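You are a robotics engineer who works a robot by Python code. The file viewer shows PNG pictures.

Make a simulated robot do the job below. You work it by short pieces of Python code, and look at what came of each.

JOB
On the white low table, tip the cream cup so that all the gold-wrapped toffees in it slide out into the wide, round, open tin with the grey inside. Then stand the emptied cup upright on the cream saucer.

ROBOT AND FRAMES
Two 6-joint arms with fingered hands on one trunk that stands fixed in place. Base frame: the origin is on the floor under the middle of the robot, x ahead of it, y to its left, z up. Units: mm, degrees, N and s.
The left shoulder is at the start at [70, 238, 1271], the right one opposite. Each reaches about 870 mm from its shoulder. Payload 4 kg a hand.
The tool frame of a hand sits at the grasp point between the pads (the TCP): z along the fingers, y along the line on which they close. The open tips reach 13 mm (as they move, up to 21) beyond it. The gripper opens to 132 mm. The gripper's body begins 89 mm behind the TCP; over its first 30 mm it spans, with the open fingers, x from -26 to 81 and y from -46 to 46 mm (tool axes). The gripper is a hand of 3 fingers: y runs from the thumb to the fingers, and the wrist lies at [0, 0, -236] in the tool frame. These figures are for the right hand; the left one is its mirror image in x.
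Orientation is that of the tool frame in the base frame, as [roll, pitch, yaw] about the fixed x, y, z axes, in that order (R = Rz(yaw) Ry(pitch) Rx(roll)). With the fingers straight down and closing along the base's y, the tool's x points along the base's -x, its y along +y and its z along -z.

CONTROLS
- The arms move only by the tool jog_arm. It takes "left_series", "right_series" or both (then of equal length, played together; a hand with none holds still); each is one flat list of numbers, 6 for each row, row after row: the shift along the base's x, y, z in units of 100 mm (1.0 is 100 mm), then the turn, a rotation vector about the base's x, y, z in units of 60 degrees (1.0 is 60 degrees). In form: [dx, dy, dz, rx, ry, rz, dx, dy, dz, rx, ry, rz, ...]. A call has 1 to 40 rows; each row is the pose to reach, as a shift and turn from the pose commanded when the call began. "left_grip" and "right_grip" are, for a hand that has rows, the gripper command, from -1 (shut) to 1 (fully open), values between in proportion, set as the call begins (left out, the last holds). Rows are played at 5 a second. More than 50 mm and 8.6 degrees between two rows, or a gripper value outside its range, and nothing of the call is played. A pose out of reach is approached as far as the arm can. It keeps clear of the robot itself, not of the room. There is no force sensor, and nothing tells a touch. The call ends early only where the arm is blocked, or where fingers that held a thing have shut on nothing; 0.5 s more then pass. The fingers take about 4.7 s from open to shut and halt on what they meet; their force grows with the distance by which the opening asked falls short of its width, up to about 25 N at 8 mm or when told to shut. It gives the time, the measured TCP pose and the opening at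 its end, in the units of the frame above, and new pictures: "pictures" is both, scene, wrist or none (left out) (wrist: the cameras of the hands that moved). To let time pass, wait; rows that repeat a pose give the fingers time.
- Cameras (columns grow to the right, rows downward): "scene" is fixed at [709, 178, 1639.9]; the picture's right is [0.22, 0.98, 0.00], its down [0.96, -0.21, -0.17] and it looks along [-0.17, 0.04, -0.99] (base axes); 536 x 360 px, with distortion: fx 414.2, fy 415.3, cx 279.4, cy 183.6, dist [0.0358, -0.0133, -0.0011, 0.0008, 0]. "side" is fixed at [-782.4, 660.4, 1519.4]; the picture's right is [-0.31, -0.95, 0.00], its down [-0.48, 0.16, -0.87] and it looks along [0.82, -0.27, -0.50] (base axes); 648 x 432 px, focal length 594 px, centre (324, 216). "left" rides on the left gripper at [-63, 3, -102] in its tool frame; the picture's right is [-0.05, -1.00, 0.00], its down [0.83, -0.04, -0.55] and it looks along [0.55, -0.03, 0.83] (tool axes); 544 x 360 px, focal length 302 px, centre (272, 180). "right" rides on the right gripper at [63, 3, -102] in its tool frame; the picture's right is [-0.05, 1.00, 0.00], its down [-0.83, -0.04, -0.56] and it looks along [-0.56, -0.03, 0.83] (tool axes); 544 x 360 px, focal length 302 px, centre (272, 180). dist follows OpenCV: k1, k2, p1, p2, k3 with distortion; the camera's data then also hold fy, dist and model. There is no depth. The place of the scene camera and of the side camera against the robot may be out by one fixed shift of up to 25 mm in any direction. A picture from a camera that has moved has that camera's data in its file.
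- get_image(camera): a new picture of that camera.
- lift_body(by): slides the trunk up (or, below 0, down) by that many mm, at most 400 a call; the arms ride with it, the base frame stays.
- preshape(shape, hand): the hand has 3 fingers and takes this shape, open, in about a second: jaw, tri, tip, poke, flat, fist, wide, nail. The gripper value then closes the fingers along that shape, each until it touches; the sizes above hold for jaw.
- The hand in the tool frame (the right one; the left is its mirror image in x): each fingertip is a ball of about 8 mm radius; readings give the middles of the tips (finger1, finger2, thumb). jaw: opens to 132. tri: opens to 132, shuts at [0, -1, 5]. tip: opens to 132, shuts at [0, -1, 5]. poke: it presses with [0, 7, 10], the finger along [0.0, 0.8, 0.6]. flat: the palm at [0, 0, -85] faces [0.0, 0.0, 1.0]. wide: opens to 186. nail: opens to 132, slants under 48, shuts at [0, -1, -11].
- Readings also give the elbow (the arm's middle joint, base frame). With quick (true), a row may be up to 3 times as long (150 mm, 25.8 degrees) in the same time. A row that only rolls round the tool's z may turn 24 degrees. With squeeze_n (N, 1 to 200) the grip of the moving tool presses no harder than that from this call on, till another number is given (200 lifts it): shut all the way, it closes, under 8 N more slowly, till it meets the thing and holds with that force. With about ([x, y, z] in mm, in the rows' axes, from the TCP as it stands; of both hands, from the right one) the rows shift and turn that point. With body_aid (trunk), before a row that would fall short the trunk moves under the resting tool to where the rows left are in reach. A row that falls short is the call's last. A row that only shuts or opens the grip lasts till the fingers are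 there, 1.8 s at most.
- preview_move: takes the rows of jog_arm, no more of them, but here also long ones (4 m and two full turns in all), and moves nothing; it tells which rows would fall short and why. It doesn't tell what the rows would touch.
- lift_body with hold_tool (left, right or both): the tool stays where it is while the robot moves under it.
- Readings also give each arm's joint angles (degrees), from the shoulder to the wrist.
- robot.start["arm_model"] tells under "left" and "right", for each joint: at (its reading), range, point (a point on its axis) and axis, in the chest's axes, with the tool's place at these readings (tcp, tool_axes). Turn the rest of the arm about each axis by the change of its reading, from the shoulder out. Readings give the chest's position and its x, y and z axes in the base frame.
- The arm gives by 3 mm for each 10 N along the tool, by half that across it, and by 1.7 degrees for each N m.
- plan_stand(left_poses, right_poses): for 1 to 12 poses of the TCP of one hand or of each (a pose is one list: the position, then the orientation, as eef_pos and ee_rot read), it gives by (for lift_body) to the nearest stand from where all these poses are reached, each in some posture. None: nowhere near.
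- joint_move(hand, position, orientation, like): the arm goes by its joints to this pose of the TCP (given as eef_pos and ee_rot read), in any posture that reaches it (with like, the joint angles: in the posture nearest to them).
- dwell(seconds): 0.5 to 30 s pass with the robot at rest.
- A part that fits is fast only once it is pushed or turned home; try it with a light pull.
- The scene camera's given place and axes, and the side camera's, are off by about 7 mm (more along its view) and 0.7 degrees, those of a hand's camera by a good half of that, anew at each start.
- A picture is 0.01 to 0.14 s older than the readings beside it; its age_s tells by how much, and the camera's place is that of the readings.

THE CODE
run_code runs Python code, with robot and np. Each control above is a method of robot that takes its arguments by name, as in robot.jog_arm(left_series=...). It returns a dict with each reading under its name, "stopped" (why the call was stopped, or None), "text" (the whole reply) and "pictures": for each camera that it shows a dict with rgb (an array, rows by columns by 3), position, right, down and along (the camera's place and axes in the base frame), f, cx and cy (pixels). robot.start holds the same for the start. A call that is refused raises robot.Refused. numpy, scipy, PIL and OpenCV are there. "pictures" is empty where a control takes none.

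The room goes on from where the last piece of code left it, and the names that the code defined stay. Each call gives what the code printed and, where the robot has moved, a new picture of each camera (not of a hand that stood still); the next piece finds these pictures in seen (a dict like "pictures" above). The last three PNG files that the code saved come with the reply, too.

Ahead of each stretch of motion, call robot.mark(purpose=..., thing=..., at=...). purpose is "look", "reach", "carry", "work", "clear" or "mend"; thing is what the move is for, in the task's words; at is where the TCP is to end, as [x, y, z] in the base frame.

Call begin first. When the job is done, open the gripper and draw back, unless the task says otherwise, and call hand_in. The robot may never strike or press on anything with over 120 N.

Request:
begin()

```text
The code runs in /workdir/runs/start0.
t: 0.0
left_eef_pos: [375.3, 494.6, 877.2]
left_ee_rot: [-179.8, -0.1, -180.0]
left_finger_gap: 132.1
left_shape: jaw
left_fingertips: [[-11.9, 74.2, 4.5], [12.1, 73.9, 5.4], [-0.4, -74.8, 4.1]]
left_joint angles: [-23.9, 85.4, 0.0, 106.8, 78.3, -68.5, 108.0]
left_elbow: [86.6, 556.7, 1233.7]
right_eef_pos: [432.3, -237.1, 773.6]
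right_ee_rot: [-179.9, -0.1, 180.0]
right_finger_gap: 131.8
right_shape: jaw
right_fingertips: [[11.9, 74.5, 4.5], [-12.2, 74.1, 5.6], [0.1, -75.0, 4.2]]
right_joint angles: [3.4, 0.0, 0.0, 102.4, 0.0, -105.8, -90.0]
right_elbow: [120.3, -238.0, 953.2]
trunk travel left (down, up): [-717.0, 223.0]
chest position: [2.2, 2.8, 1270.6]
chest axes: [[1.0, 0.0, -0.0017], [0.0, 1.0, -0.0012], [0.0017, 0.0012, 1.0]]
at 0 s; pictures: scene, right, left, side
```

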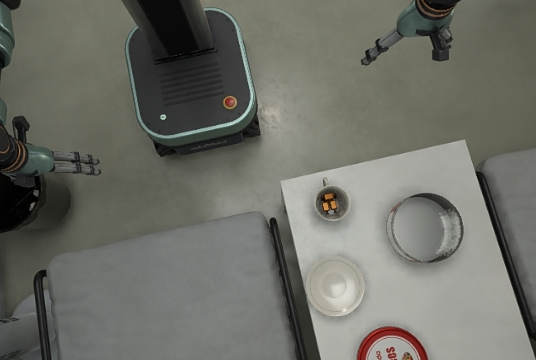

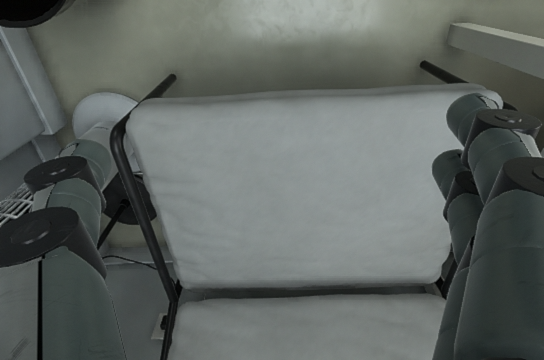

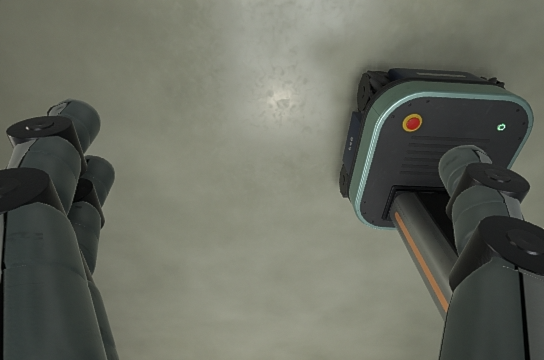

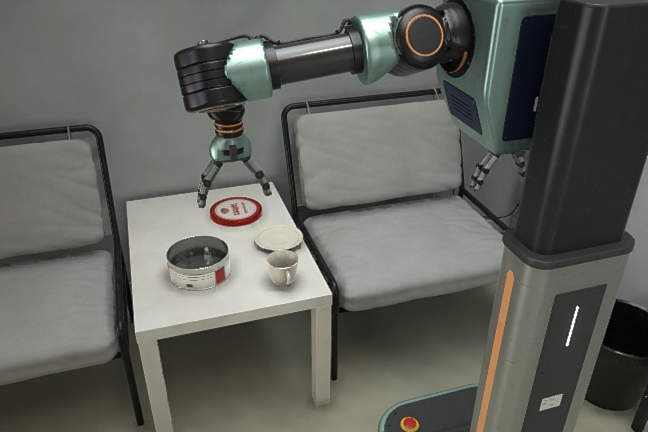

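```python
from PIL import Image
import cv2, json
S=robot.start
print(S.keys())
for k,p in S['pictures'].items():
    print(k,{a:(b if a!='rgb' else b.shape) for a,b in p.items()})
print(S['arm_model'])
def crop(p,box,s,name):
    im=Image.fromarray(p['rgb'] if isinstance(p,dict) else p).crop(box)
    im=im.resize((int(im.width*s),int(im.height*s)),Image.BICUBIC); im.save(name)
crop(S['pictures']['scene'],(270,130,536,360),4,'a.png')
crop(S['pictures']['side'],(120,180,340,350),5,'b.png')
```

```text
dict_keys(['stopped', 'text', 't', 'left_eef_pos', 'left_ee_rot', 'left_finger_gap', 'left_shape', 'left_fingertips', 'left_joint angles', 'left_elbow', 'right_eef_pos', 'right_ee_rot', 'right_finger_gap', 'right_shape', 'right_fingertips', 'right_joint angles', 'right_elbow', 'trunk travel left (down, up)', 'chest position', 'chest axes', 'pictures', 'arm_model'])
scene {'position': array([ 709. ,  178. , 1639.9]), 'right': array([0.2174, 0.9761, 0.    ]), 'down': array([ 0.9617, -0.2142, -0.1711]), 'along': array([-0.167 ,  0.0372, -0.9853]), 'f': 414.2, 'cx': 279.4, 'cy': 183.6, 'fy': 415.3, 'dist': array([ 0.0358, -0.0133, -0.0011,  0.0008,  0.    ]), 'model': 'radial', 'age_s': 0.041, 'rgb': (360, 536, 3)}
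right {'position': array([ 370.6, -234.7,  875.4]), 'right': array([ 0.0525,  0.9986, -0.0018]), 'down': array([ 0.8306, -0.0427,  0.5552]), 'along': array([ 0.5544, -0.0306, -0.8317]), 'f': 301.6, 'cx': 272.0, 'cy': 180.0, 'age_s': 0.032, 'rgb': (360, 544, 3)}
left {'position': array([437.7, 499.5, 977.7]), 'right': array([ 0.0525, -0.9987,  0.0022]), 'down': array([-0.8291, -0.0423,  0.5574]), 'along': array([-0.5565, -0.0311, -0.8302]), 'f': 301.6, 'cx': 272.0, 'cy': 180.0, 'age_s': 0.033, 'rgb': (360, 544, 3)}
side {'position': array([-782.4,  660.4, 1519.4]), 'right': array([-0.3106, -0.9506,  0.    ]), 'down': array([-0.4761,  0.1555, -0.8655]), 'along': array([ 0.8227, -0.2688, -0.5009]), 'f': 593.5, 'cx': 324.0, 'cy': 216.0, 'age_s': 0.035, 'rgb': (432, 648, 3)}
{'left': {'at': [-23.93, 85.35, 0.0, 106.78, 78.34, -68.45, 108.01], 'range': [[-66.0, 170.0], [-23.0, 147.0], [0.0, 0.0], [2.0, 144.0], [-164.0, 164.0], [-115.0, 115.0], [-172.0, 172.0]], 'point': [[67.8, 166.4, 0.7], [67.8, 236.2, 0.8], [64.7, 332.1, -6.2], [84.7, 555.7, -34.6], [181.0, 555.3, -77.2], [370.9, 493.6, -155.6], [371.0, 493.7, -210.6]], 'axis': [[0.0, -1.0, -0.0012], [0.9147, 0.0005, -0.404], [0.0, 0.0, 0.0], [-0.4027, -0.0799, -0.9118], [-0.8852, 0.2874, 0.3658], [-0.3094, -0.9509, -0.0017], [-0.002, -0.0011, 1.0]], 'slides': [False, False, False, False, False, False, False], 'tcp': [371.4, 493.9, -392.0], 'tool_axes': [[-1.0, 0.0001, -0.002], [0.0001, 1.0, 0.0011], [0.002, 0.0011, -1.0]]}, 'right': {'at': [3.39, 0.03, 0.0, 102.42, 0.03, -105.77, -89.99], 'range': [[-66.0, 170.0], [-23.0, 147.0], [0.0, 0.0], [2.0, 144.0], [-164.0, 164.0], [-115.0, 115.0], [-172.0, 172.0]], 'point': [[67.8, -169.3, 0.4], [67.8, -239.1, 0.3], [73.7, -239.1, -95.7], [117.2, -238.9, -317.8], [222.5, -238.9, -318.9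], [428.8, -239.0, -260.1], [428.9, -238.9, -315.1]], 'axis': [[0.0, -1.0, -0.0012], [-0.9981, 0.0001, -0.0609], [0.0, 0.0, 0.0], [0.0, -1.0, -0.0006], [0.9617, -0.0002, 0.2742], [0.0001, -1.0, -0.0011], [0.0025, 0.0011, -1.0]], 'slides': [False, False, False, False, False, False, False], 'tcp': [429.4, -238.7, -496.5], 'tool_axes': [[-1.0, 0.0, -0.0025], [0.0, 1.0, 0.0011], [0.0025, 0.0011, -1.0]]}}
at 0 s; pictures: a.png, b.png
```

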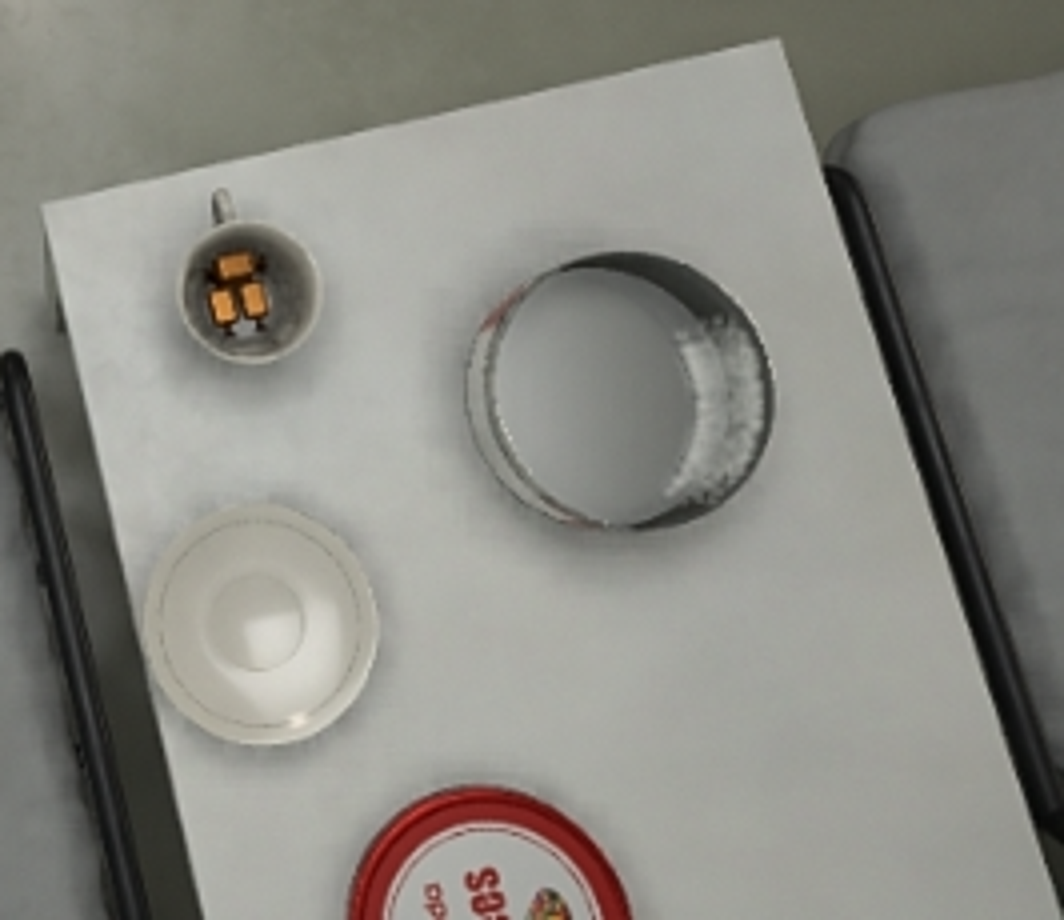

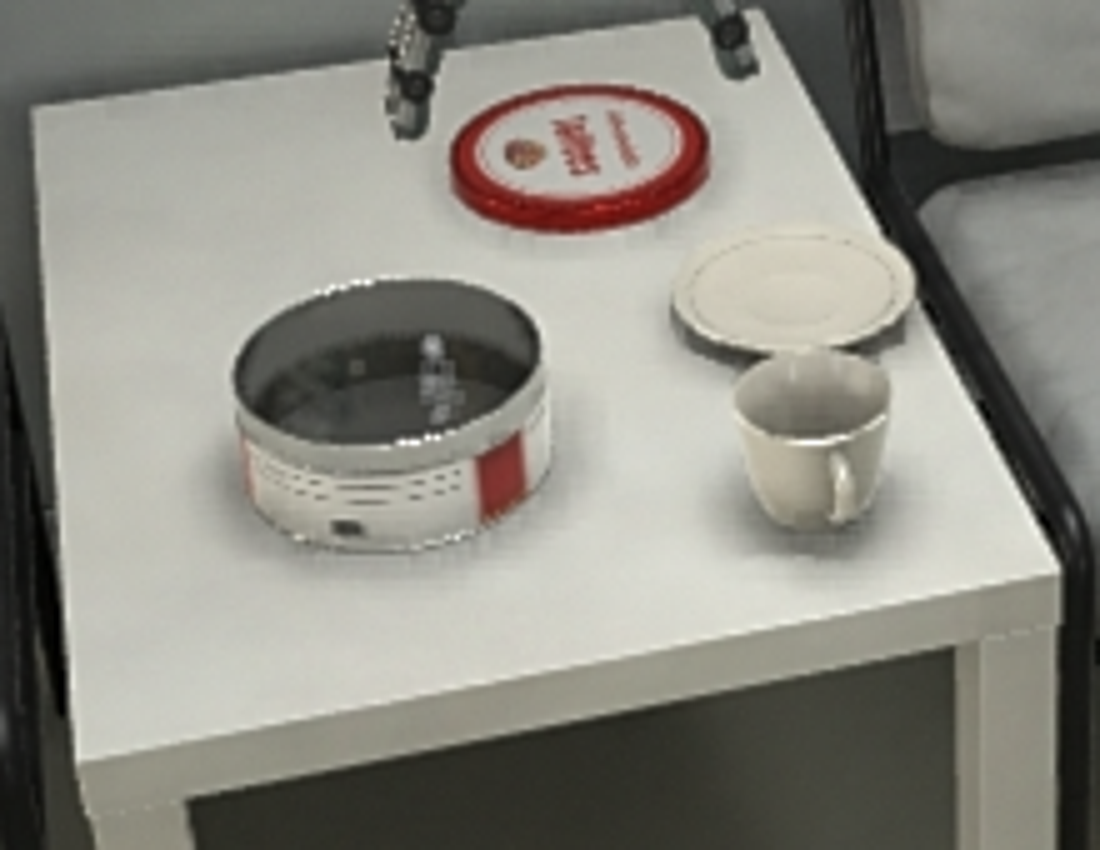

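```python
from scipy.spatial.transform import Rotation as Rot
from scipy.optimize import least_squares
def ray(p,u,v):
    fy=p.get('fy',p['f'])
    if 'dist' in p:
        K=np.array([[p['f'],0,p['cx']],[0,fy,p['cy']],[0,0,1.]])
        x,y=cv2.undistortPoints(np.array([[[u,v]]],float),K,np.array(p['dist'],float))[0,0]
    else:
        x,y=(u-p['cx'])/p['f'],(v-p['cy'])/fy
    d=p['along']+x*p['right']+y*p['down']
    return np.array(p['position'],float),d/np.linalg.norm(d)
def proj(p,P):
    P=np.atleast_2d(P)-p['position']
    z=P@p['along'];x=P@p['right']/z;y=P@p['down']/z
    if 'dist' in p:
        k1,k2,p1,p2,k3=p['dist'];r2=x*x+y*y;k=1+k1*r2+k2*r2*r2+k3*r2**3
        x,y=x*k+2*p1*x*y+p2*(r2+2*x*x),y*k+p1*(r2+2*y*y)+2*p2*x*y
    return np.c_[p['cx']+p['f']*x,p['cy']+p.get('fy',p['f'])*y]
def onz(p,u,v,z):
    o,d=ray(p,u,v);return o+d*(z-o[2])/d[2]
def tri(*rs):
    A=np.zeros((3,3));b=np.zeros(3)
    for o,d in rs:
        M=np.eye(3)-np.outer(d,d);A+=M;b+=M@o
    X=np.linalg.solve(A,b)
    return X.round(1),[round(float(np.linalg.norm(np.cross(X-o,d))),1) for o,d in rs]
sc=S['pictures']['scene'];sd=S['pictures']['side']
A=lambda x,y:(270+x/4,130+y/4)
B=lambda x,y:(120+x/5,180+y/5)
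for n,a,b in [('corner R',(43,205),(1060,571)),('corner L',(779,38),(78,765)),('cup rim',(250,292),(812,394)),('tin rim',(632,389),(388,362)),('saucer',(261,624),(794,290)),('handle',(222,192),(842,465))]:
    print(n,tri(ray(sc,*A(*a)),ray(sd,*B(*b))))
def avgimg(cam,n=8):
    ps=[robot.get_image(camera=cam)['pictures'][cam] for i in range(n)]
    p=dict(ps[-1]);p['rgb']=np.mean([q['rgb'].astype(float) for q in ps],0).round().astype(np.uint8);return p
sc0=avgimg('scene');sd0=avgimg('side')
crop(sc0,(300,165,370,235),14,'a.png')
crop(sd0,(245,215,315,300),12,'b.png')
for h in ('left','right'):
    R=Rot.from_euler('xyz',S[h+'_ee_rot'],degrees=True).as_matrix()
    T=np.array(S[h+'_fingertips'])@R.T+S[h+'_eef_pos']
    print(h,T,proj(sc,T),proj(sd,T))
```

```text
corner R (array([503.8, 221.9, 474.2]), [5.6, 5.6])
corner L (array([502.2, 763.6, 480. ]), [5.1, 5.1])
cup rim (array([604.7, 338.9, 556.7]), [5.3, 5.3])
tin rim (array([719.8, 565.8, 553.9]), [5.1, 5.1])
saucer (array([817. , 300. , 493.2]), [7.5, 7.5])
handle (array([535.6, 338.4, 553.2]), [4.0, 4.0])
left [[387.19167589 568.78384002 872.42025892]
 [363.19014349 568.48070026 871.56320085]
 [375.69329929 419.78614404 873.36043342]] [[437.4084284   50.36148921]
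 [433.76343893  39.52584006]
 [362.49594608  60.73991194]] [[198.96147429 210.96199129]
 [200.65719862 216.45664246]
 [266.03430835 202.88391085]]
right [[ 420.39193722 -162.60796745  768.99075635]
 [ 444.48998187 -163.0098867   767.84939542]
 [ 432.19289825 -312.10721615  769.53108675]] [[ 95.1790241  157.5213926 ]
 [ 96.88437199 168.44538525]
 [ 24.98003113 177.6001767 ]] [[476.9025668  196.86763258]
 [472.32874448 193.21658781]
 [522.48302609 186.80822385]]
at 0 s; pictures: a.png, b.png
```

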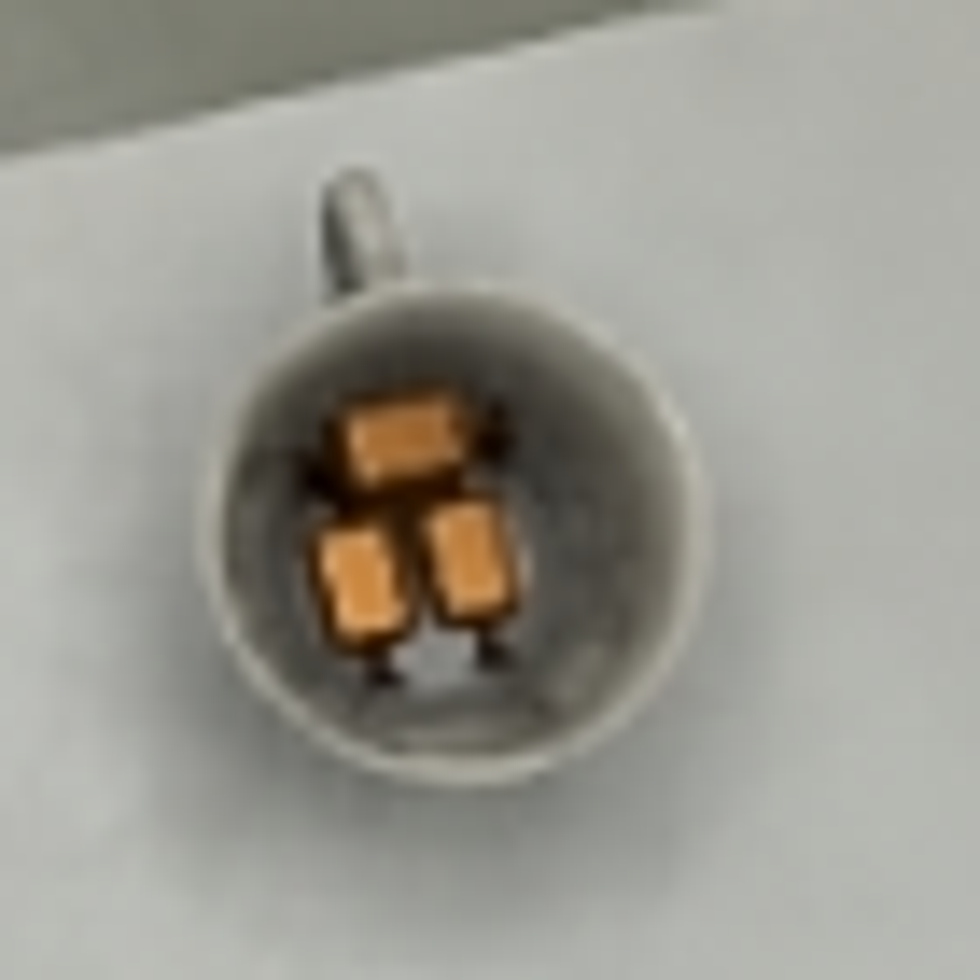

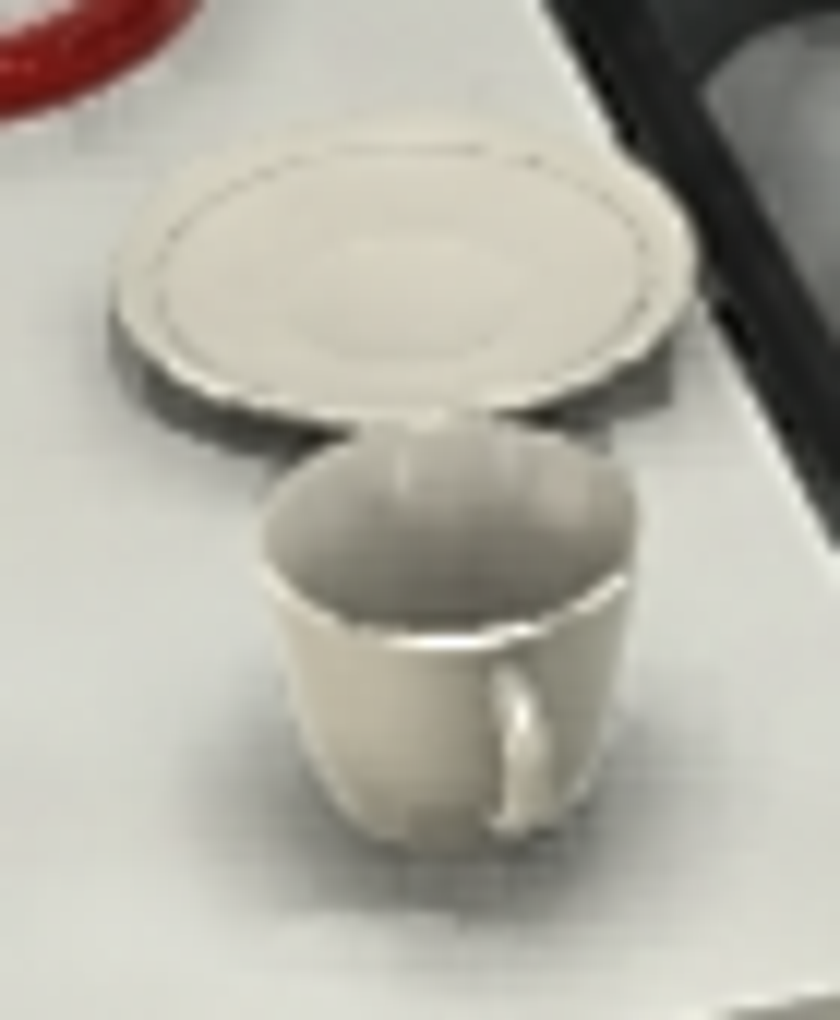

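```python
from PIL import ImageDraw
def overlay(p,box,s,pts=(),name=None,circ=(),r=3):
    im=Image.fromarray(p['rgb']).crop(box);im=im.resize((int(im.width*s),int(im.height*s)),Image.BICUBIC)
    d=ImageDraw.Draw(im)
    for P in pts:
        for u,v in proj(p,P):
            x,y=(u-box[0])*s,(v-box[1])*s;d.ellipse([x-r,y-r,x+r,y+r],outline=(255,0,0))
    for P in circ:
        for u,v in proj(p,P):
            x,y=(u-box[0])*s,(v-box[1])*s;d.ellipse([x-1,y-1,x+1,y+1],fill=(0,80,255))
    if name: im.save(name)
    return im
def tips(S,h):
    R=Rot.from_euler('xyz',S[h+'_ee_rot'],degrees=True).as_matrix()
    return np.array(S[h+'_fingertips'])@R.T+S[h+'_eef_pos']
TL,TR=tips(S,'left'),tips(S,'right')
overlay(sc0,(350,0,470,80),9,[TL],'a.png')
overlay(sc0,(0,120,120,200),9,[TR],'b.png')
i1=overlay(sd0,(180,150,290,230),8,[TL]);i2=overlay(sd0,(450,130,560,210),8,[TR])
im=Image.new('RGB',(880,1280));im.paste(i1,(0,0));im.paste(i2,(0,640));im.save('c.png')
```

```text
at 0 s; pictures: a.png, b.png, c.png
```

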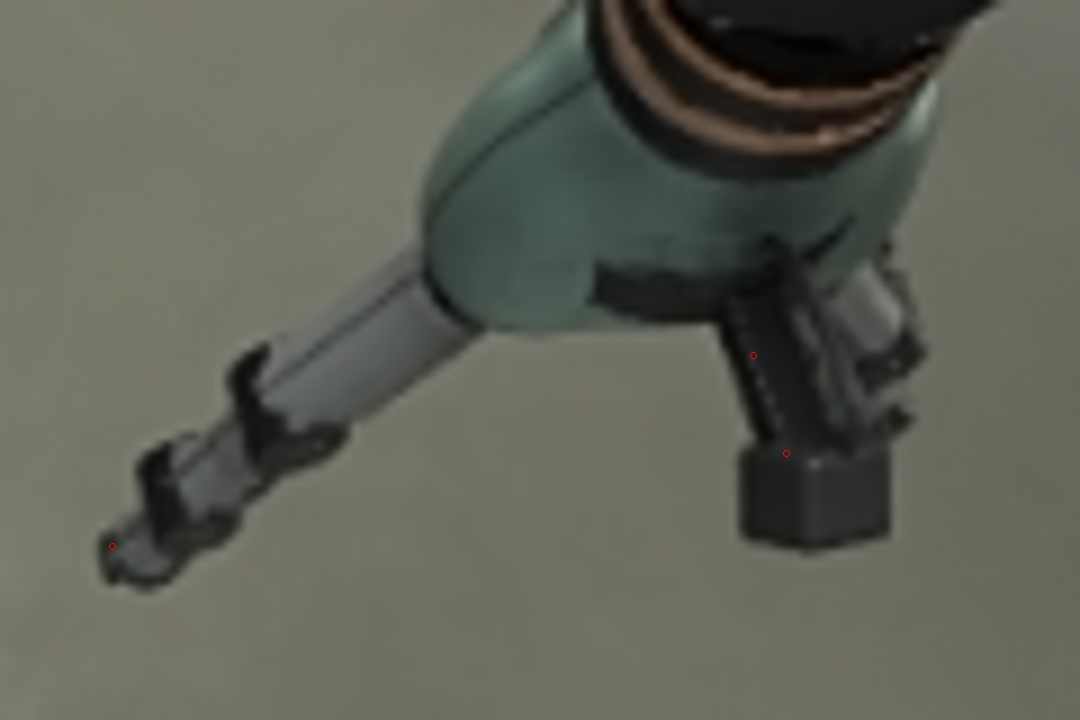

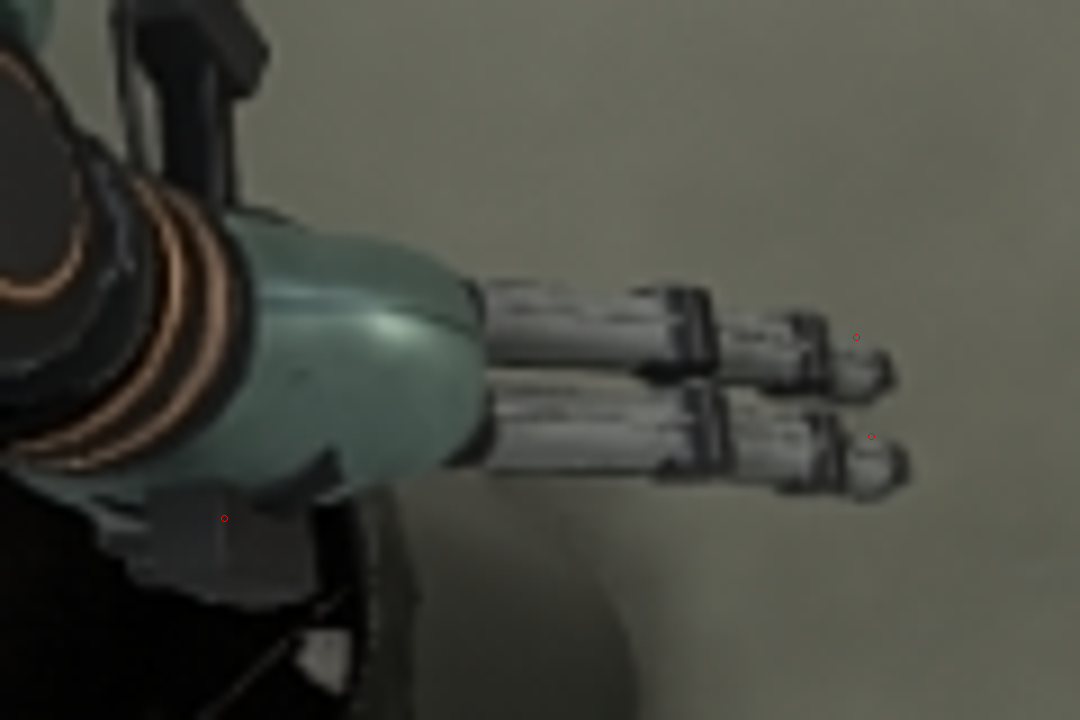

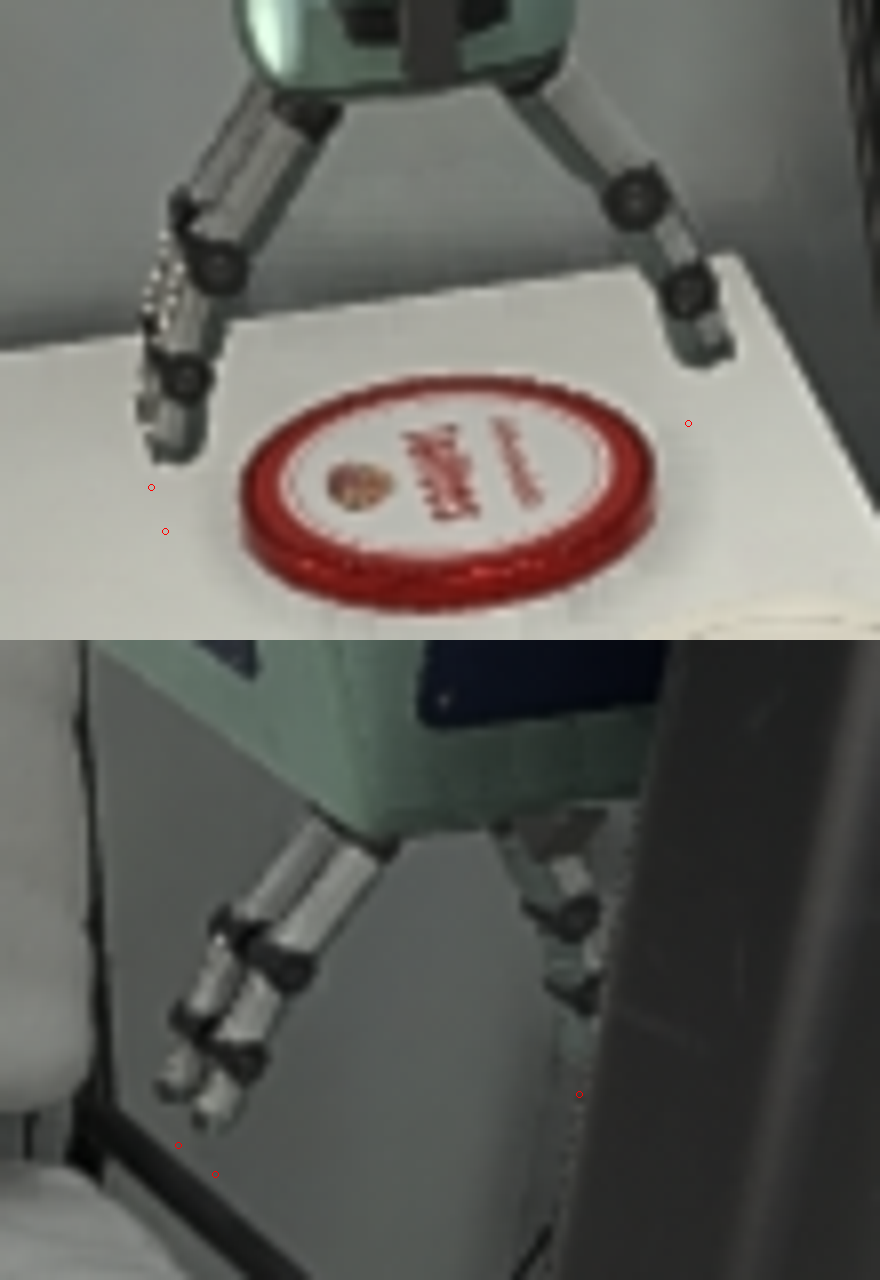

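```python
def corr(p,dt,dr):
    q=dict(p);R=Rot.from_rotvec(np.radians(dr)).as_matrix()
    q['position']=p['position']+dt
    for k in('right','down','along'):q[k]=R@p[k]
    return q
known_sc=[(TL[2],(365,62)),(TR[0],(95.8,161.7)),(TR[1],(97.3,172.2))]
known_sd=[(TL[1],(201.9,204.6)),(TL[0],(200,199.7)),(TL[2],(267.9,192.5)),(TR[1],(472.5,185)),(TR[0],(476.9,188.5))]
pairs=[(A(43,205),B(1060,571)),(A(779,38),B(78,765)),((300+456/14,165+533/14),(245+449/12,215+534/12)),(A(632,389),B(388,362)),(A(261,624),(245+405/12,215+272/12))]
def cams(x): return corr(sc0,x[:3]+x[3:6],x[6:9]),corr(sd0,x[:3]+x[9:12],x[12:15])
def res(x):
    a,b=cams(x);r=[x[:3]/14,x[3:6]/5,x[6:9]/.45,x[9:12]/5,x[12:15]/.45]
    for P,u in known_sc:r.append((proj(a,P)[0]-u)/.8)
    for P,u in known_sd:r.append((proj(b,P)[0]-u)/.8)
    X=x[15:].reshape(-1,3)
    for P,(u,v) in zip(X,pairs): r+= [(proj(a,P)[0]-u)/.6,(proj(b,P)[0]-v)/.6]
    r.append([(X[0,2]-X[1,2])/.5])
    return np.concatenate(r)
x0=np.r_[np.zeros(15),np.concatenate([tri(ray(sc,*u),ray(sd,*v))[0] for u,v in pairs])]
o=least_squares(res,x0);xc=o.x
np.set_printoptions(suppress=True,precision=2,linewidth=150)
print(xc[:15],xc[15:].reshape(-1,3),o.cost)
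SC,SD=cams(xc)
def circle(c,r,n=48,R=np.eye(3)):
    t=np.linspace(0,2*np.pi,n,endpoint=False);return np.array(c)+(np.c_[r*np.cos(t),r*np.sin(t),0*t])@R.T
X=xc[15:].reshape(-1,3)
print('cup dia',np.linalg.norm(onz(SC,300+200/14,165+533/14,X[2,2])-onz(SC,300+712/14,165+533/14,X[2,2])))
print('tin dia',np.linalg.norm(onz(SC,*A(490,389),X[3,2])-onz(SC,*A(776,389),X[3,2])))
print('saucer dia',np.linalg.norm(onz(SC,*A(142,624),X[4,2])-onz(SC,*A(380,624),X[4,2])))
zt=X[0,2]
cs=[circle(X[2],47.5),circle([*X[2,:2],zt],27),circle(X[3],91),circle([*X[3,:2],zt],91),circle(X[4],80)]
overlay(SC,(270,130,536,360),4,[],'a.png',cs);overlay(SD,(150,200,320,310),7,[],'b.png',cs)
```

```text
[-12.23   4.3  -11.34   2.32   1.43  -0.02  -0.63   0.03  -0.22  -3.88  -0.88  -1.43  -0.06   0.22   0.25] [[492.97 221.41 450.  ]
 [492.85 768.38 450.02]
 [595.13 340.21 528.69]
 [712.41 569.32 525.2 ]
 [810.48 300.46 466.27]] 5.219421060045868
cup dia 97.24666228418442
tin dia 185.71829461745259
saucer dia 161.42146780333465
at 0 s; pictures: a.png, b.png
```

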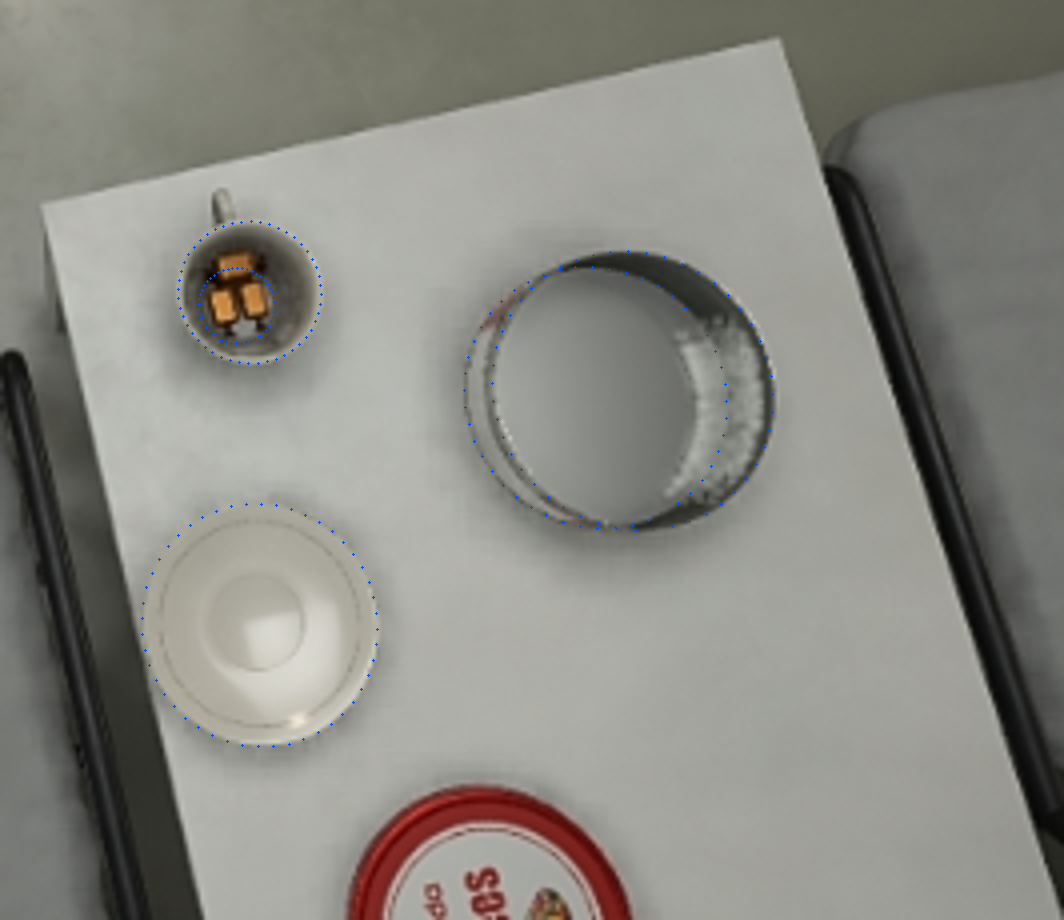

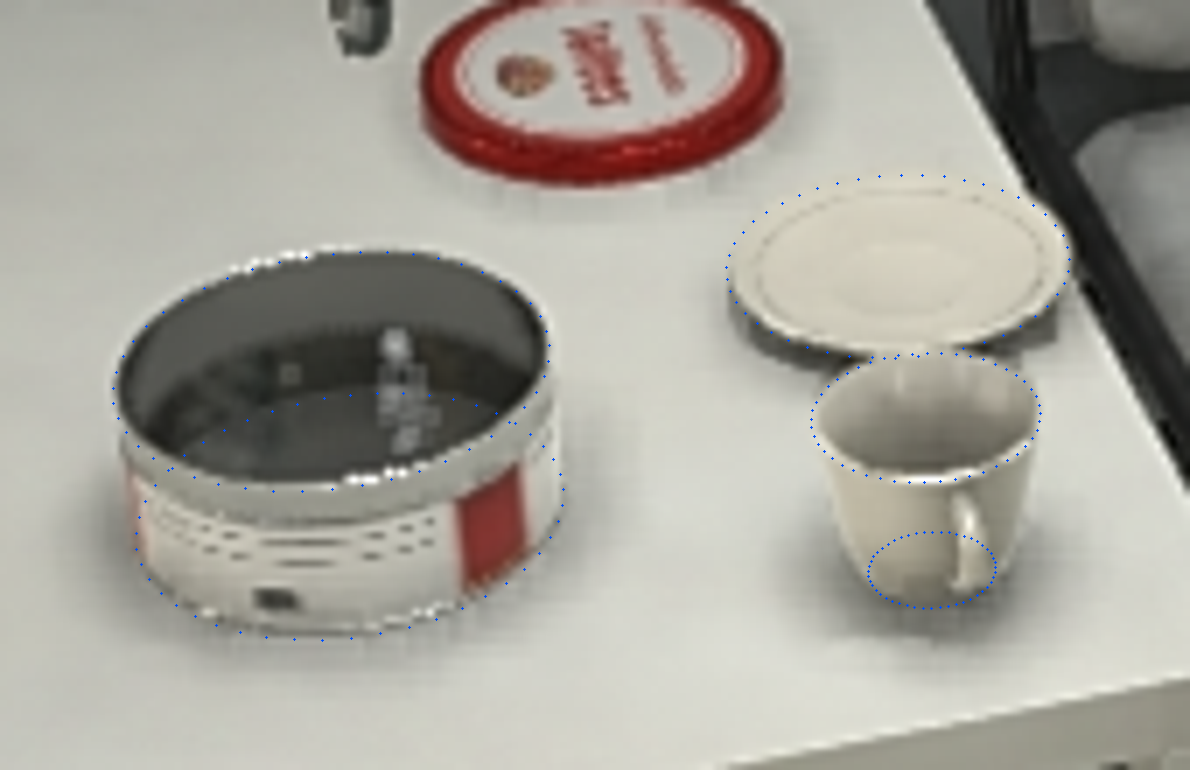

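```python
AM=S['arm_model']['left']
at=np.array(AM['at']);rng=np.array(AM['range']);PT=np.array(AM['point']);AX=np.array(AM['axis'])
ch0=np.array(S['chest position']);CA=np.array(S['chest axes']).T
idx=[0,1,3,4,5,6]
def fk(q,dz=0,full=False):
    R=np.eye(3);t=np.zeros(3);pts=[]
    for i in range(7):
        pts.append(R@PT[i]+t)
        if i==2:continue
        Ri=Rot.from_rotvec(AX[i]/np.linalg.norm(AX[i])*np.radians(q[i]-at[i])).as_matrix()
        t=t+R@(PT[i]-Ri@PT[i]);R=R@Ri
    c=ch0+[0,0,dz]
    p=CA@(R@np.array(AM['tcp'])+t)+c;Rt=CA@R@np.array(AM['tool_axes']).T
    if full:return p,Rt,np.array(pts)@CA.T+c
    return p,Rt
def ik(p,R,q0,dz):
    def f(x):
        q=np.zeros(7);q[idx]=x;a,b=fk(q,dz)
        return np.r_[a-p,Rot.from_matrix(b@R.T).as_rotvec()*300]
    o=least_squares(f,np.clip(np.array(q0)[idx],rng[idx,0]+.1,rng[idx,1]-.1),bounds=(rng[idx,0],rng[idx,1]))
    q=np.zeros(7);q[idx]=o.x;return q,np.linalg.norm(o.fun)
def Rz(a):return Rot.from_euler('z',a,degrees=True).as_matrix()
def Rg(yaw,th):
    t=np.radians(th);z=np.array([np.cos(t),0,-np.sin(t)]);y=np.array([0,1.,0])
    return Rz(yaw)@np.c_[np.cross(y,z),y,z]
print(fk(at))
print('chair front',onz(SC,55,258,440),onz(SC,262,212,440),'frame',onz(SC,273,219,440),onz(SC,40,272,440))
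print('chair by right cam',onz(S['pictures']['right'],300,91,440))
print('chair frame tri',tri(ray(SC,273,222),ray(SD,*B(1075,520))))
print('bin',onz(SC,20,205,300),'lid',onz(SC,394,360,465))
cup=np.array([595,340,450.]);tin=np.array([712.4,569.3,525]);sau=np.array([810.5,300.5,455])
for dz in(-300,-350,-400):
  for th in(20,30,40):
    for nm,p,yaw in(('pre',cup+[0,0,50]-Rg(0,th)[:,2]*100,0),('grasp',cup+[0,0,50],0),('place',sau+[0,0,50],0)):
        for q0 in([0,20,0,90,90,-30,90],):
            q,e=ik(p,Rg(yaw,th),q0,dz);print(dz,th,nm,q.round(),round(e,1))
```

```text
(array([372.93, 496.23, 877.38]), array([[-1.,  0.,  0.],
       [ 0.,  1., -0.],
       [-0., -0., -1.]]))
chair front [ 563.53 -447.16  440.  ] [566.81 149.15 440.  ] frame [593.45 175.64 440.  ] [ 592.47 -492.67  440.  ]
chair by right cam [ 507.98 -202.03  440.  ]
chair frame tri (array([598.9, 174.5, 400. ]), [1.1, 1.1])
bin [ 356.03 -608.42  300.  ] lid [1026.83  405.36  465.  ]
-300 20 pre [-25.  23.   0. 107.  -9. -13. 122.] 0.0
-300 20 grasp [ -6.  16.   0.  87.  21. -11.  85.] 0.0
-300 20 place [ 48.   5.   0.  11. 155. -12. -64.] 9.7
-300 30 pre [-22.  28.   0. 114.   7. -32. 111.] 0.0
-300 30 grasp [ -4.  17.   0.  91.  16. -27.  91.] 0.0
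-300 30 place [52.  6.  0. 11. 66. -6. 25.] 2.9
-300 40 pre [-15.  30.   0. 117.  16. -50. 107.] 0.0
-300 40 grasp [ -0.  18.   0.  93.  17. -43.  92.] 0.0
-300 40 place [ 55.   5.   0.  11.  19. -17.  71.] 5.6
-350 20 pre [-27.  30.   0. 117. -10. -21. 128.] 0.0
-350 20 grasp [ -8.  19.   0.  97.  12. -19.  97.] 0.0
-350 20 place [38.  6.  0. 38. 40. -8. 54.] 0.0
-350 30 pre [-22.  35.   0. 122.   7. -39. 119.] 0.0
-350 30 grasp [ -5.  20.   0. 101.  15. -35.  96.] 0.0
-350 30 place [ 40.   6.   0.  41.  15. -22.  78.] 0.0
-350 40 pre [-14.  37.   0. 124.  18. -57. 113.] 0.0
-350 40 grasp [ -0.  21.   0. 102.  17. -51.  95.] 0.0
-350 40 place [ 46.   6.   0.  37.  11. -34.  81.] 0.0
-400 20 pre [-28.  38.   0. 125. -10. -29. 137.] 0.0
-400 20 grasp [ -8.  23.   0. 106.  10. -27. 103.] 0.0
-400 20 place [ 34.   7.   0.  54.  17. -19.  78.] 0.0
-400 30 pre [-22.  45.   0. 129.   8. -46. 129.] 0.0
-400 30 grasp [ -4.  24.   0. 108.  15. -43. 101.] 0.0
-400 30 place [ 38.   7.   0.  54.  12. -33.  83.] 0.0
-400 40 pre [-11.  45.   0. 130.  23. -63. 121.] 0.0
-400 40 grasp [  1.  24.   0. 109.  18. -59.  99.] 0.0
-400 40 place [ 44.   6.   0.  50.   9. -44.  84.] 0.0
at 0 s; pictures: none, as the robot has not moved
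```

```python
H=79;RR=47.5;GH=50
def cuppose_pour(psi,az,phi,lip):
    # psi: lip direction in the cup frame; az: pour azimuth in base
    a=np.radians(az);axis=np.array([-np.sin(a),np.cos(a),0])
    Rc=Rot.from_rotvec(axis*np.radians(phi)).as_matrix()@Rz(az-psi)
    L=np.array([RR*np.cos(np.radians(psi)),RR*np.sin(np.radians(psi)),H])
    return np.array(lip)-Rc@L,Rc
def handspheres():
    s=[]
    for x,sg in((12,1),(-12,1),(0,-1)):
        J=np.array([[x,sg*33,-85],[x,sg*56,-42],[x,sg*56,-15],[x,sg*52,5]])
        for a,b in zip(J[:-1],J[1:]):
            for t in np.linspace(0,1,4):s.append([*(a+(b-a)*t),12])
    s+=[[0,20,-115,32],[0,-20,-115,32],[-63,3,-105,22],[0,0,-165,38],[0,0,-236,70]]
    return np.array(s)
HS=handspheres()
def cuppts():
    P=[circle([0,0,z],r,24) for z,r in((79,47.5),(60,44.5),(40,41),(20,37),(0,27))]
    P.append([[-60,0,70],[-74,0,60],[-72,0,40],[-55,0,22]]);return np.vstack(P)
CP=cuppts()
def dtin(P):
    r=np.linalg.norm(P[:,:2]-tin[:2],axis=1)-91.5;z=np.maximum(P[:,2]-tin[2],0);return np.hypot(r,z)
for dz in(-380,):
 for th in(25,35):
  for psi,az in((60,65),(45,60),(45,45),(60,45),(75,75),(90,90),(30,45)):
    q=[0,24,0,100,15,-43,100];print(dz,th,psi,az)
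    for phi in(0,30,60,90,110,130):
        a=np.radians(az);lip=tin+np.array([-15*np.cos(a),-15*np.sin(a),np.interp(phi,[0,60,90,130],[110,55,25,10])])
        pc,Rc=cuppose_pour(psi,az,phi,lip);p=pc+Rc@[0,0,GH];R=Rc@Rg(0,th)
        q,e=ik(p,R,q,dz);pts=fk(q,dz,True)[2]
        hs=HS[:,:3]@R.T+p
        print('   ',phi,q.round(),round(e,1),'wrist',pts[5].round(),'elb',pts[3].round(),'clr',(dtin(hs)-HS[:,3]).min().round(),dtin(CP@Rc.T+pc).min().round())
```

```text
] clr 19.0 58.0
-380 25 45 45
    0 [ 11.  48.   0.  84.  55. -32.  81.] 0.0 wrist [454. 525. 706.] elb [141. 478. 687.] clr 68.0 31.0
    30 [ 29.  47.   0.  70.  66. -64.  85.] 0.0 wrist [498. 569. 768.] elb [202. 472. 712.] clr 49.0 30.0
    60 [ 71.  38.   0.  11.  51. -84.  72.] 6.3 wrist [562. 634. 789.] elb [318. 438. 839.] clr 38.0 33.0
    90 [ 70.  39.   0.  11.  57. -96.  91.] 95.9 wrist [551. 643. 776.] elb [312. 443. 833.] clr 31.0 40.0
    110 [  67.   41.    0.   11.   66. -102.  104.] 154.5 wrist [539. 652. 760.] elb [306. 447. 825.] clr 39.0 54.0
    130 [  63.   41.    0.   11.   79. -106.  120.] 208.2 wrist [522. 660. 729.] elb [298. 451. 809.] clr 19.0 58.0
-380 25 60 45
    0 [ 17.  49.   0.  71.  89. -41.  42.] 0.0 wrist [461. 581. 706.] elb [160. 483. 701.] clr 69.0 31.0
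    30 [ 35.  46.   0.  54.  83. -69.  60.] 0.0 wrist [501. 620. 746.] elb [223. 470. 727.] clr 53.0 30.0
    60 [ 67.  41.   0.  11.  67. -87.  61.] 26.8 wrist [535. 656. 756.] elb [304. 449. 823.] clr 37.0 33.0
    90 [ 64.  42.   0.  11.  74. -95.  84.] 101.7 wrist [525. 661. 740.] elb [299. 452. 815.] clr 28.0 40.0
    110 [  62.   42.    0.   11.   82. -100.  101.] 148.9 wrist [514. 666. 722.] elb [294. 454. 806.] clr 35.0 54.0
    130 [  58.   42.    0.   11.   95. -101.  118.] 190.6 wrist [500. 667. 692.] elb [287. 455. 791.] clr 8.0 58.0
-380 25 75 75
    0 [ 18.  42.   0.  80.  51. -36.  78.] 0.0 wrist [482. 509. 706.] elb [172. 452. 673.] clr 70.0 31.0
    30 [ 25.  44.   0.  69.  75. -48.  82.] 0.0 wrist [495. 556. 720.] elb [194. 460. 693.] clr 58.0 30.0
    60 [ 38.  42.   0.  45.  93. -63.  82.] 0.0 wrist [511. 618. 705.] elb [241. 454. 723.] clr 39.0 33.0
    90 [ 56.  40.   0.  11. 101. -75.  83.] 29.6 wrist [503. 651. 666.] elb [288. 446. 777.] clr 26.0 40.0
    110 [ 52.  41.   0.  11. 111. -78.  97.] 60.0 wrist [487. 655. 644.] elb [280. 449. 767.] clr 27.0 54.0
    130 [ 49.  40.   0.  11. 123. -78. 111.] 86.6 wrist [472. 652. 616.] elb [273. 447. 752.] clr -5.0 58.0
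-380 25 90 90
    0 [ 22.  39.   0.  76.  50. -37.  75.] 0.0 wrist [498. 507. 706.] elb [190. 441. 671.] clr 70.0 31.0
    30 [ 24.  41.   0.  67.  81. -39.  74.] 0.0 wrist [498. 549. 693.] elb [198. 449. 683.] clr 62.0 30.0
    60 [ 30.  40.   0.  50. 109. -47.  71.] 0.0 wrist [498. 592. 657.] elb [220. 446. 695.] clr 40.0 33.0
    90 [ 49.  37.   0.  11. 125. -66.  66.] 6.6 wrist [493. 620. 601.] elb [283. 431. 745.] clr 22.0 40.0
    110 [ 46.  36.   0.  11. 136. -67.  78.] 25.3 wrist [481. 616. 579.] elb [277. 429. 734.] clr 7.0 54.0
    130 [ 43.  35.   0.  11. 147. -67.  91.] 41.2 wrist [470. 607. 555.] elb [272. 424. 722.] clr -16.0 58.0
-380 25 30 45
    0 [ 12.  42.   0.  90.  20. -40. 114.] 0.0 wrist [461. 470. 706.] elb [148. 451. 662.] clr 64.0 31.0
    30 [ 29.  42.   0.  79.  44. -70. 105.] 0.0 wrist [508. 517. 785.] elb [210. 455. 698.] clr 49.0 30.0
    60 [ 66.  35.   0.  27.  40. -88.  91.] 0.0 wrist [587. 595. 817.] elb [320. 425. 810.] clr 43.0 33.0
    90 [ 74.  36.   0.  11.  42. -97.  97.] 95.7 wrist [578. 616. 805.] elb [326. 429. 848.] clr 39.0 40.0
    110 [  72.   38.    0.   11.   50. -105.  107.] 162.9 wrist [565. 630. 791.] elb [319. 436. 840.] clr 44.0 54.0
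    130 [  68.   39.    0.   11.   63. -111.  121.] 226.5 wrist [547. 643. 761.] elb [310. 443. 825.] clr 28.0 58.0
-380 35 60 65
    0 [ 21.  41.   0.  83.  40. -51.  90.] 0.0 wrist [493. 496. 742.] elb [186. 450. 677.] clr 68.0 31.0
    30 [ 35.  42.   0.  65.  62. -68.  89.] 0.0 wrist [524. 562. 772.] elb [232. 453. 713.] clr 53.0 30.0
    60 [ 68.  39.   0.  11.  64. -81.  76.] 10.4 wrist [553. 636. 760.] elb [313. 439. 825.] clr 37.0 33.0
    90 [ 63.  41.   0.  11.  80. -89.  93.] 82.5 wrist [523. 656. 723.] elb [298. 449. 806.] clr 28.0 40.0
    110 [ 58.  42.   0.  11.  94. -93. 106.] 125.2 wrist [503. 665. 694.] elb [288. 454. 792.] clr 33.0 54.0
    130 [ 53.  42.   0.  11. 109. -94. 121.] 161.2 wrist [483. 665. 654.] elb [278. 454. 772.] clr -6.0 58.0
-380 35 45 60
    0 [ 21.  38.   0.  87.  24. -55. 105.] 0.0 wrist [494. 465. 742.] elb [188. 436. 665.] clr 67.0 31.0
    30 [ 36.  40.   0.  69.  48. -74. 102.] 0.0 wrist [533. 533. 792.] elb [240. 444. 710.] clr 49.0 30.0
    60 [ 73.  36.   0.  11.  48. -83.  86.] 10.5 wrist [576. 617. 794.] elb [325. 429. 842.] clr 38.0 33.0
    90 [ 68.  40.   0.  11.  64. -94. 100.] 95.5 wrist [547. 644. 763.] elb [310. 443. 826.] clr 32.0 40.0
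    110 [ 64.  41.   0.  11.  77. -99. 112.] 148.5 wrist [525. 659. 735.] elb [299. 451. 812.] clr 40.0 54.0
    130 [  58.   42.    0.   11.   94. -102.  127.] 194.8 wrist [502. 666. 693.] elb [288. 454. 791.] clr 2.0 58.0
-380 35 45 45
    0 [ 18.  47.   0.  83.  52. -48.  83.] 0.0 wrist [475. 525. 742.] elb [166. 473. 692.] clr 67.0 31.0
    30 [ 40.  43.   0.  60.  59. -78.  81.] 0.0 wrist [530. 580. 792.] elb [245. 456. 730.] clr 49.0 30.0
    60 [ 73.  38.   0.  11.  47. -90.  74.] 36.4 wrist [569. 627. 799.] elb [321. 435. 845.] clr 38.0 33.0
    90 [  70.   39.    0.   11.   57. -102.   91.] 128.1 wrist [553. 641. 776.] elb [313. 441. 833.] clr 32.0 40.0
    110 [  67.   40.    0.   11.   69. -108.  105.] 185.9 wrist [538. 651. 752.] elb [306. 447. 821.] clr 40.0 54.0
    130 [  61.   41.    0.   11.   86. -111.  123.] 236.4 wrist [517. 658. 712.] elb [295. 450. 801.] clr 2.0 58.0
-380 35 60 45
    0 [ 23.  48.   0.  71.  74. -53.  53.] 0.0 wrist [481. 575. 742.] elb [181. 478. 707.] clr 68.0 31.0
    30 [ 48.  42.   0.  42.  70. -81.  57.] 0.0 wrist [533. 627. 772.] elb [266. 455. 756.] clr 53.0 30.0
    60 [ 69.  40.   0.  11.  61. -93.  63.] 54.1 wrist [546. 648. 772.] elb [310. 445. 831.] clr 37.0 33.0
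    90 [  65.   41.    0.   11.   72. -102.   84.] 133.4 wrist [530. 657. 744.] elb [302. 450. 817.] clr 28.0 40.0
    110 [  62.   42.    0.   11.   84. -106.  101.] 180.8 wrist [515. 663. 718.] elb [294. 453. 804.] clr 33.0 54.0
    130 [  56.   42.    0.   11.  100. -107.  120.] 219.6 wrist [497. 663. 678.] elb [285. 453. 783.] clr -6.0 58.0
-380 35 75 75
    0 [ 24.  41.   0.  78.  46. -51.  80.] 0.0 wrist [503. 509. 742.] elb [197. 448. 682.] clr 69.0 31.0
    30 [ 34.  42.   0.  61.  71. -62.  80.] 0.0 wrist [520. 573. 749.] elb [229. 454. 711.] clr 58.0 30.0
    60 [ 63.  39.   0.  11.  80. -76.  67.] 4.4 wrist [535. 641. 719.] elb [304. 442. 804.] clr 39.0 33.0
    90 [ 56.  41.   0.  11.  99. -82.  84.] 61.0 wrist [504. 654. 674.] elb [289. 448. 781.] clr 28.0 40.0
    110 [ 52.  41.   0.  11. 112. -84.  97.] 92.2 wrist [485. 657. 643.] elb [279. 449. 766.] clr 21.0 54.0
    130 [ 48.  40.   0.  11. 127. -84. 110.] 117.6 wrist [469. 650. 607.] elb [271. 446. 748.] clr -15.0 58.0
-380 35 90 90
    0 [ 28.  38.   0.  74.  45. -51.  78.] 0.0 wrist [519. 507. 742.] elb [216. 436. 682.] clr 69.0 31.0
    30 [ 32.  41.   0.  60.  76. -53.  75.] 0.0 wrist [519. 566. 724.] elb [226. 448. 702.] clr 62.0 30.0
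    60 [ 45.  39.   0.  31. 101. -64.  66.] 0.0 wrist [519. 623. 674.] elb [266. 442. 736.] clr 40.0 33.0
    90 [ 50.  38.   0.  11. 120. -72.  69.] 34.5 wrist [493. 632. 617.] elb [283. 437. 753.] clr 21.0 40.0
    110 [ 46.  37.   0.  11. 134. -74.  80.] 55.9 wrist [477. 625. 586.] elb [275. 434. 737.] clr -0.0 54.0
    130 [ 43.  36.   0.  11. 148. -74.  91.] 72.9 wrist [465. 611. 554.] elb [269. 426. 721.] clr -22.0 58.0
-380 35 30 45
    0 [ 18.  41.   0.  89.  27. -54. 107.] 0.0 wrist [481. 475. 742.] elb [173. 450. 671.] clr 63.0 31.0
    30 [ 39.  39.   0.  68.  43. -81.  99.] 0.0 wrist [539. 533. 807.] elb [250. 442. 717.] clr 49.0 30.0
    60 [ 76.  34.   0.  11.  33. -89.  85.] 26.8 wrist [595. 597. 823.] elb [334. 419. 857.] clr 44.0 33.0
    90 [  73.   36.    0.   11.   43. -103.   97.] 127.9 wrist [578. 617. 802.] elb [326. 429. 846.] clr 40.0 40.0
    110 [  71.   38.    0.   11.   53. -111.  108.] 193.8 wrist [562. 631. 782.] elb [318. 437. 836.] clr 43.0 54.0
    130 [  66.   39.    0.   10.   70. -115.  124.] 254.3 wrist [541. 643. 741.] elb [308. 443. 818.] clr 9.0 58.0
at 0 s; pictures: none, as the robot has not moved
```

```python
def evalpour(dz,th,psi,az,al=0,verbose=False,phis=(0,30,60,90,110,130),back=15):
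    q=[20,35,0,80,20,-43,100];Q=[];E=[];C=[];W=[]
    for phi in phis:
        a=np.radians(az);lip=tin+np.array([-back*np.cos(a),-back*np.sin(a),np.interp(phi,[0,60,90,130],[110,55,25,15])])
        pc,Rc=cuppose_pour(psi+al,az,phi,lip);p=pc+Rc@[0,0,GH];R=Rc@Rg(al,th)
        q,e=ik(p,R,q,dz);pts=fk(q,dz,True)[2]
        hs=HS[:,:3]@R.T+p;c=(dtin(hs)-HS[:,3]).min()
        Q.append(q);E.append(e);C.append(c);W.append(pts[5])
        if verbose:print('   ',phi,q.round(),round(e,1),'tcp',p.round(),'wrist',pts[5].round(),'elb',pts[3].round(),'clr',c.round(),dtin(CP@Rc.T+pc).min().round())
        if e>1 and not verbose:return None
    return np.array(Q),np.array(C),np.array(W)
for th in(20,30):
  for psi in(-75,-60,-45,-30,0,30,45,60,75):
    for yaw in(0,15,30,45,60,75):
        r=evalpour(-390,th,psi,yaw+psi)
        if r:
            Q,C,W=r;print(th,'psi',psi,'yaw',yaw,'elbmin',Q[:,3].min().round(),'j5',Q[[0,-1],4].round(),'j6',Q[:,5].min().round(),Q[:,5].max().round(),'j7',Q[[0,-1],6].round(),'clr',C.min().round(),'wz',W[:,2].min().round())
```

```text
20 psi -75 yaw 0 elbmin 54.0 j5 [ 89. -77.] j6 -34.0 -30.0 j7 [37. 54.] clr 10.0 wz 587.0
20 psi -75 yaw 15 elbmin 51.0 j5 [ 40. -84.] j6 -47.0 -25.0 j7 [95. 56.] clr 10.0 wz 587.0
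20 psi -75 yaw 30 elbmin 11.0 j5 [  1. -99.] j6 -62.0 -38.0 j7 [131.  74.] clr 10.0 wz 587.0
20 psi -60 yaw 0 elbmin 46.0 j5 [ 90. -72.] j6 -59.0 -31.0 j7 [42. 39.] clr 24.0 wz 628.0
20 psi 60 yaw 45 elbmin 19.0 j5 [-37. 117.] j6 -58.0 -44.0 j7 [142. 125.] clr 20.0 wz 628.0
20 psi 75 yaw 30 elbmin 36.0 j5 [-15. 140.] j6 -44.0 -28.0 j7 [127. 111.] clr 5.0 wz 587.0
30 psi -75 yaw 0 elbmin 50.0 j5 [ 71. -99.] j6 -45.0 -38.0 j7 [51. 73.] clr -2.0 wz 560.0
30 psi -75 yaw 15 elbmin 26.0 j5 [  42. -105.] j6 -57.0 -40.0 j7 [91. 76.] clr -2.0 wz 560.0
30 psi 60 yaw 60 elbmin 35.0 j5 [-43. 134.] j6 -66.0 -35.0 j7 [150. 121.] clr 5.0 wz 598.0
30 psi 75 yaw 45 elbmin 39.0 j5 [-26. 158.] j6 -59.0 -23.0 j7 [134.  93.] clr -7.0 wz 560.0
at 0 s; pictures: none, as the robot has not moved
```

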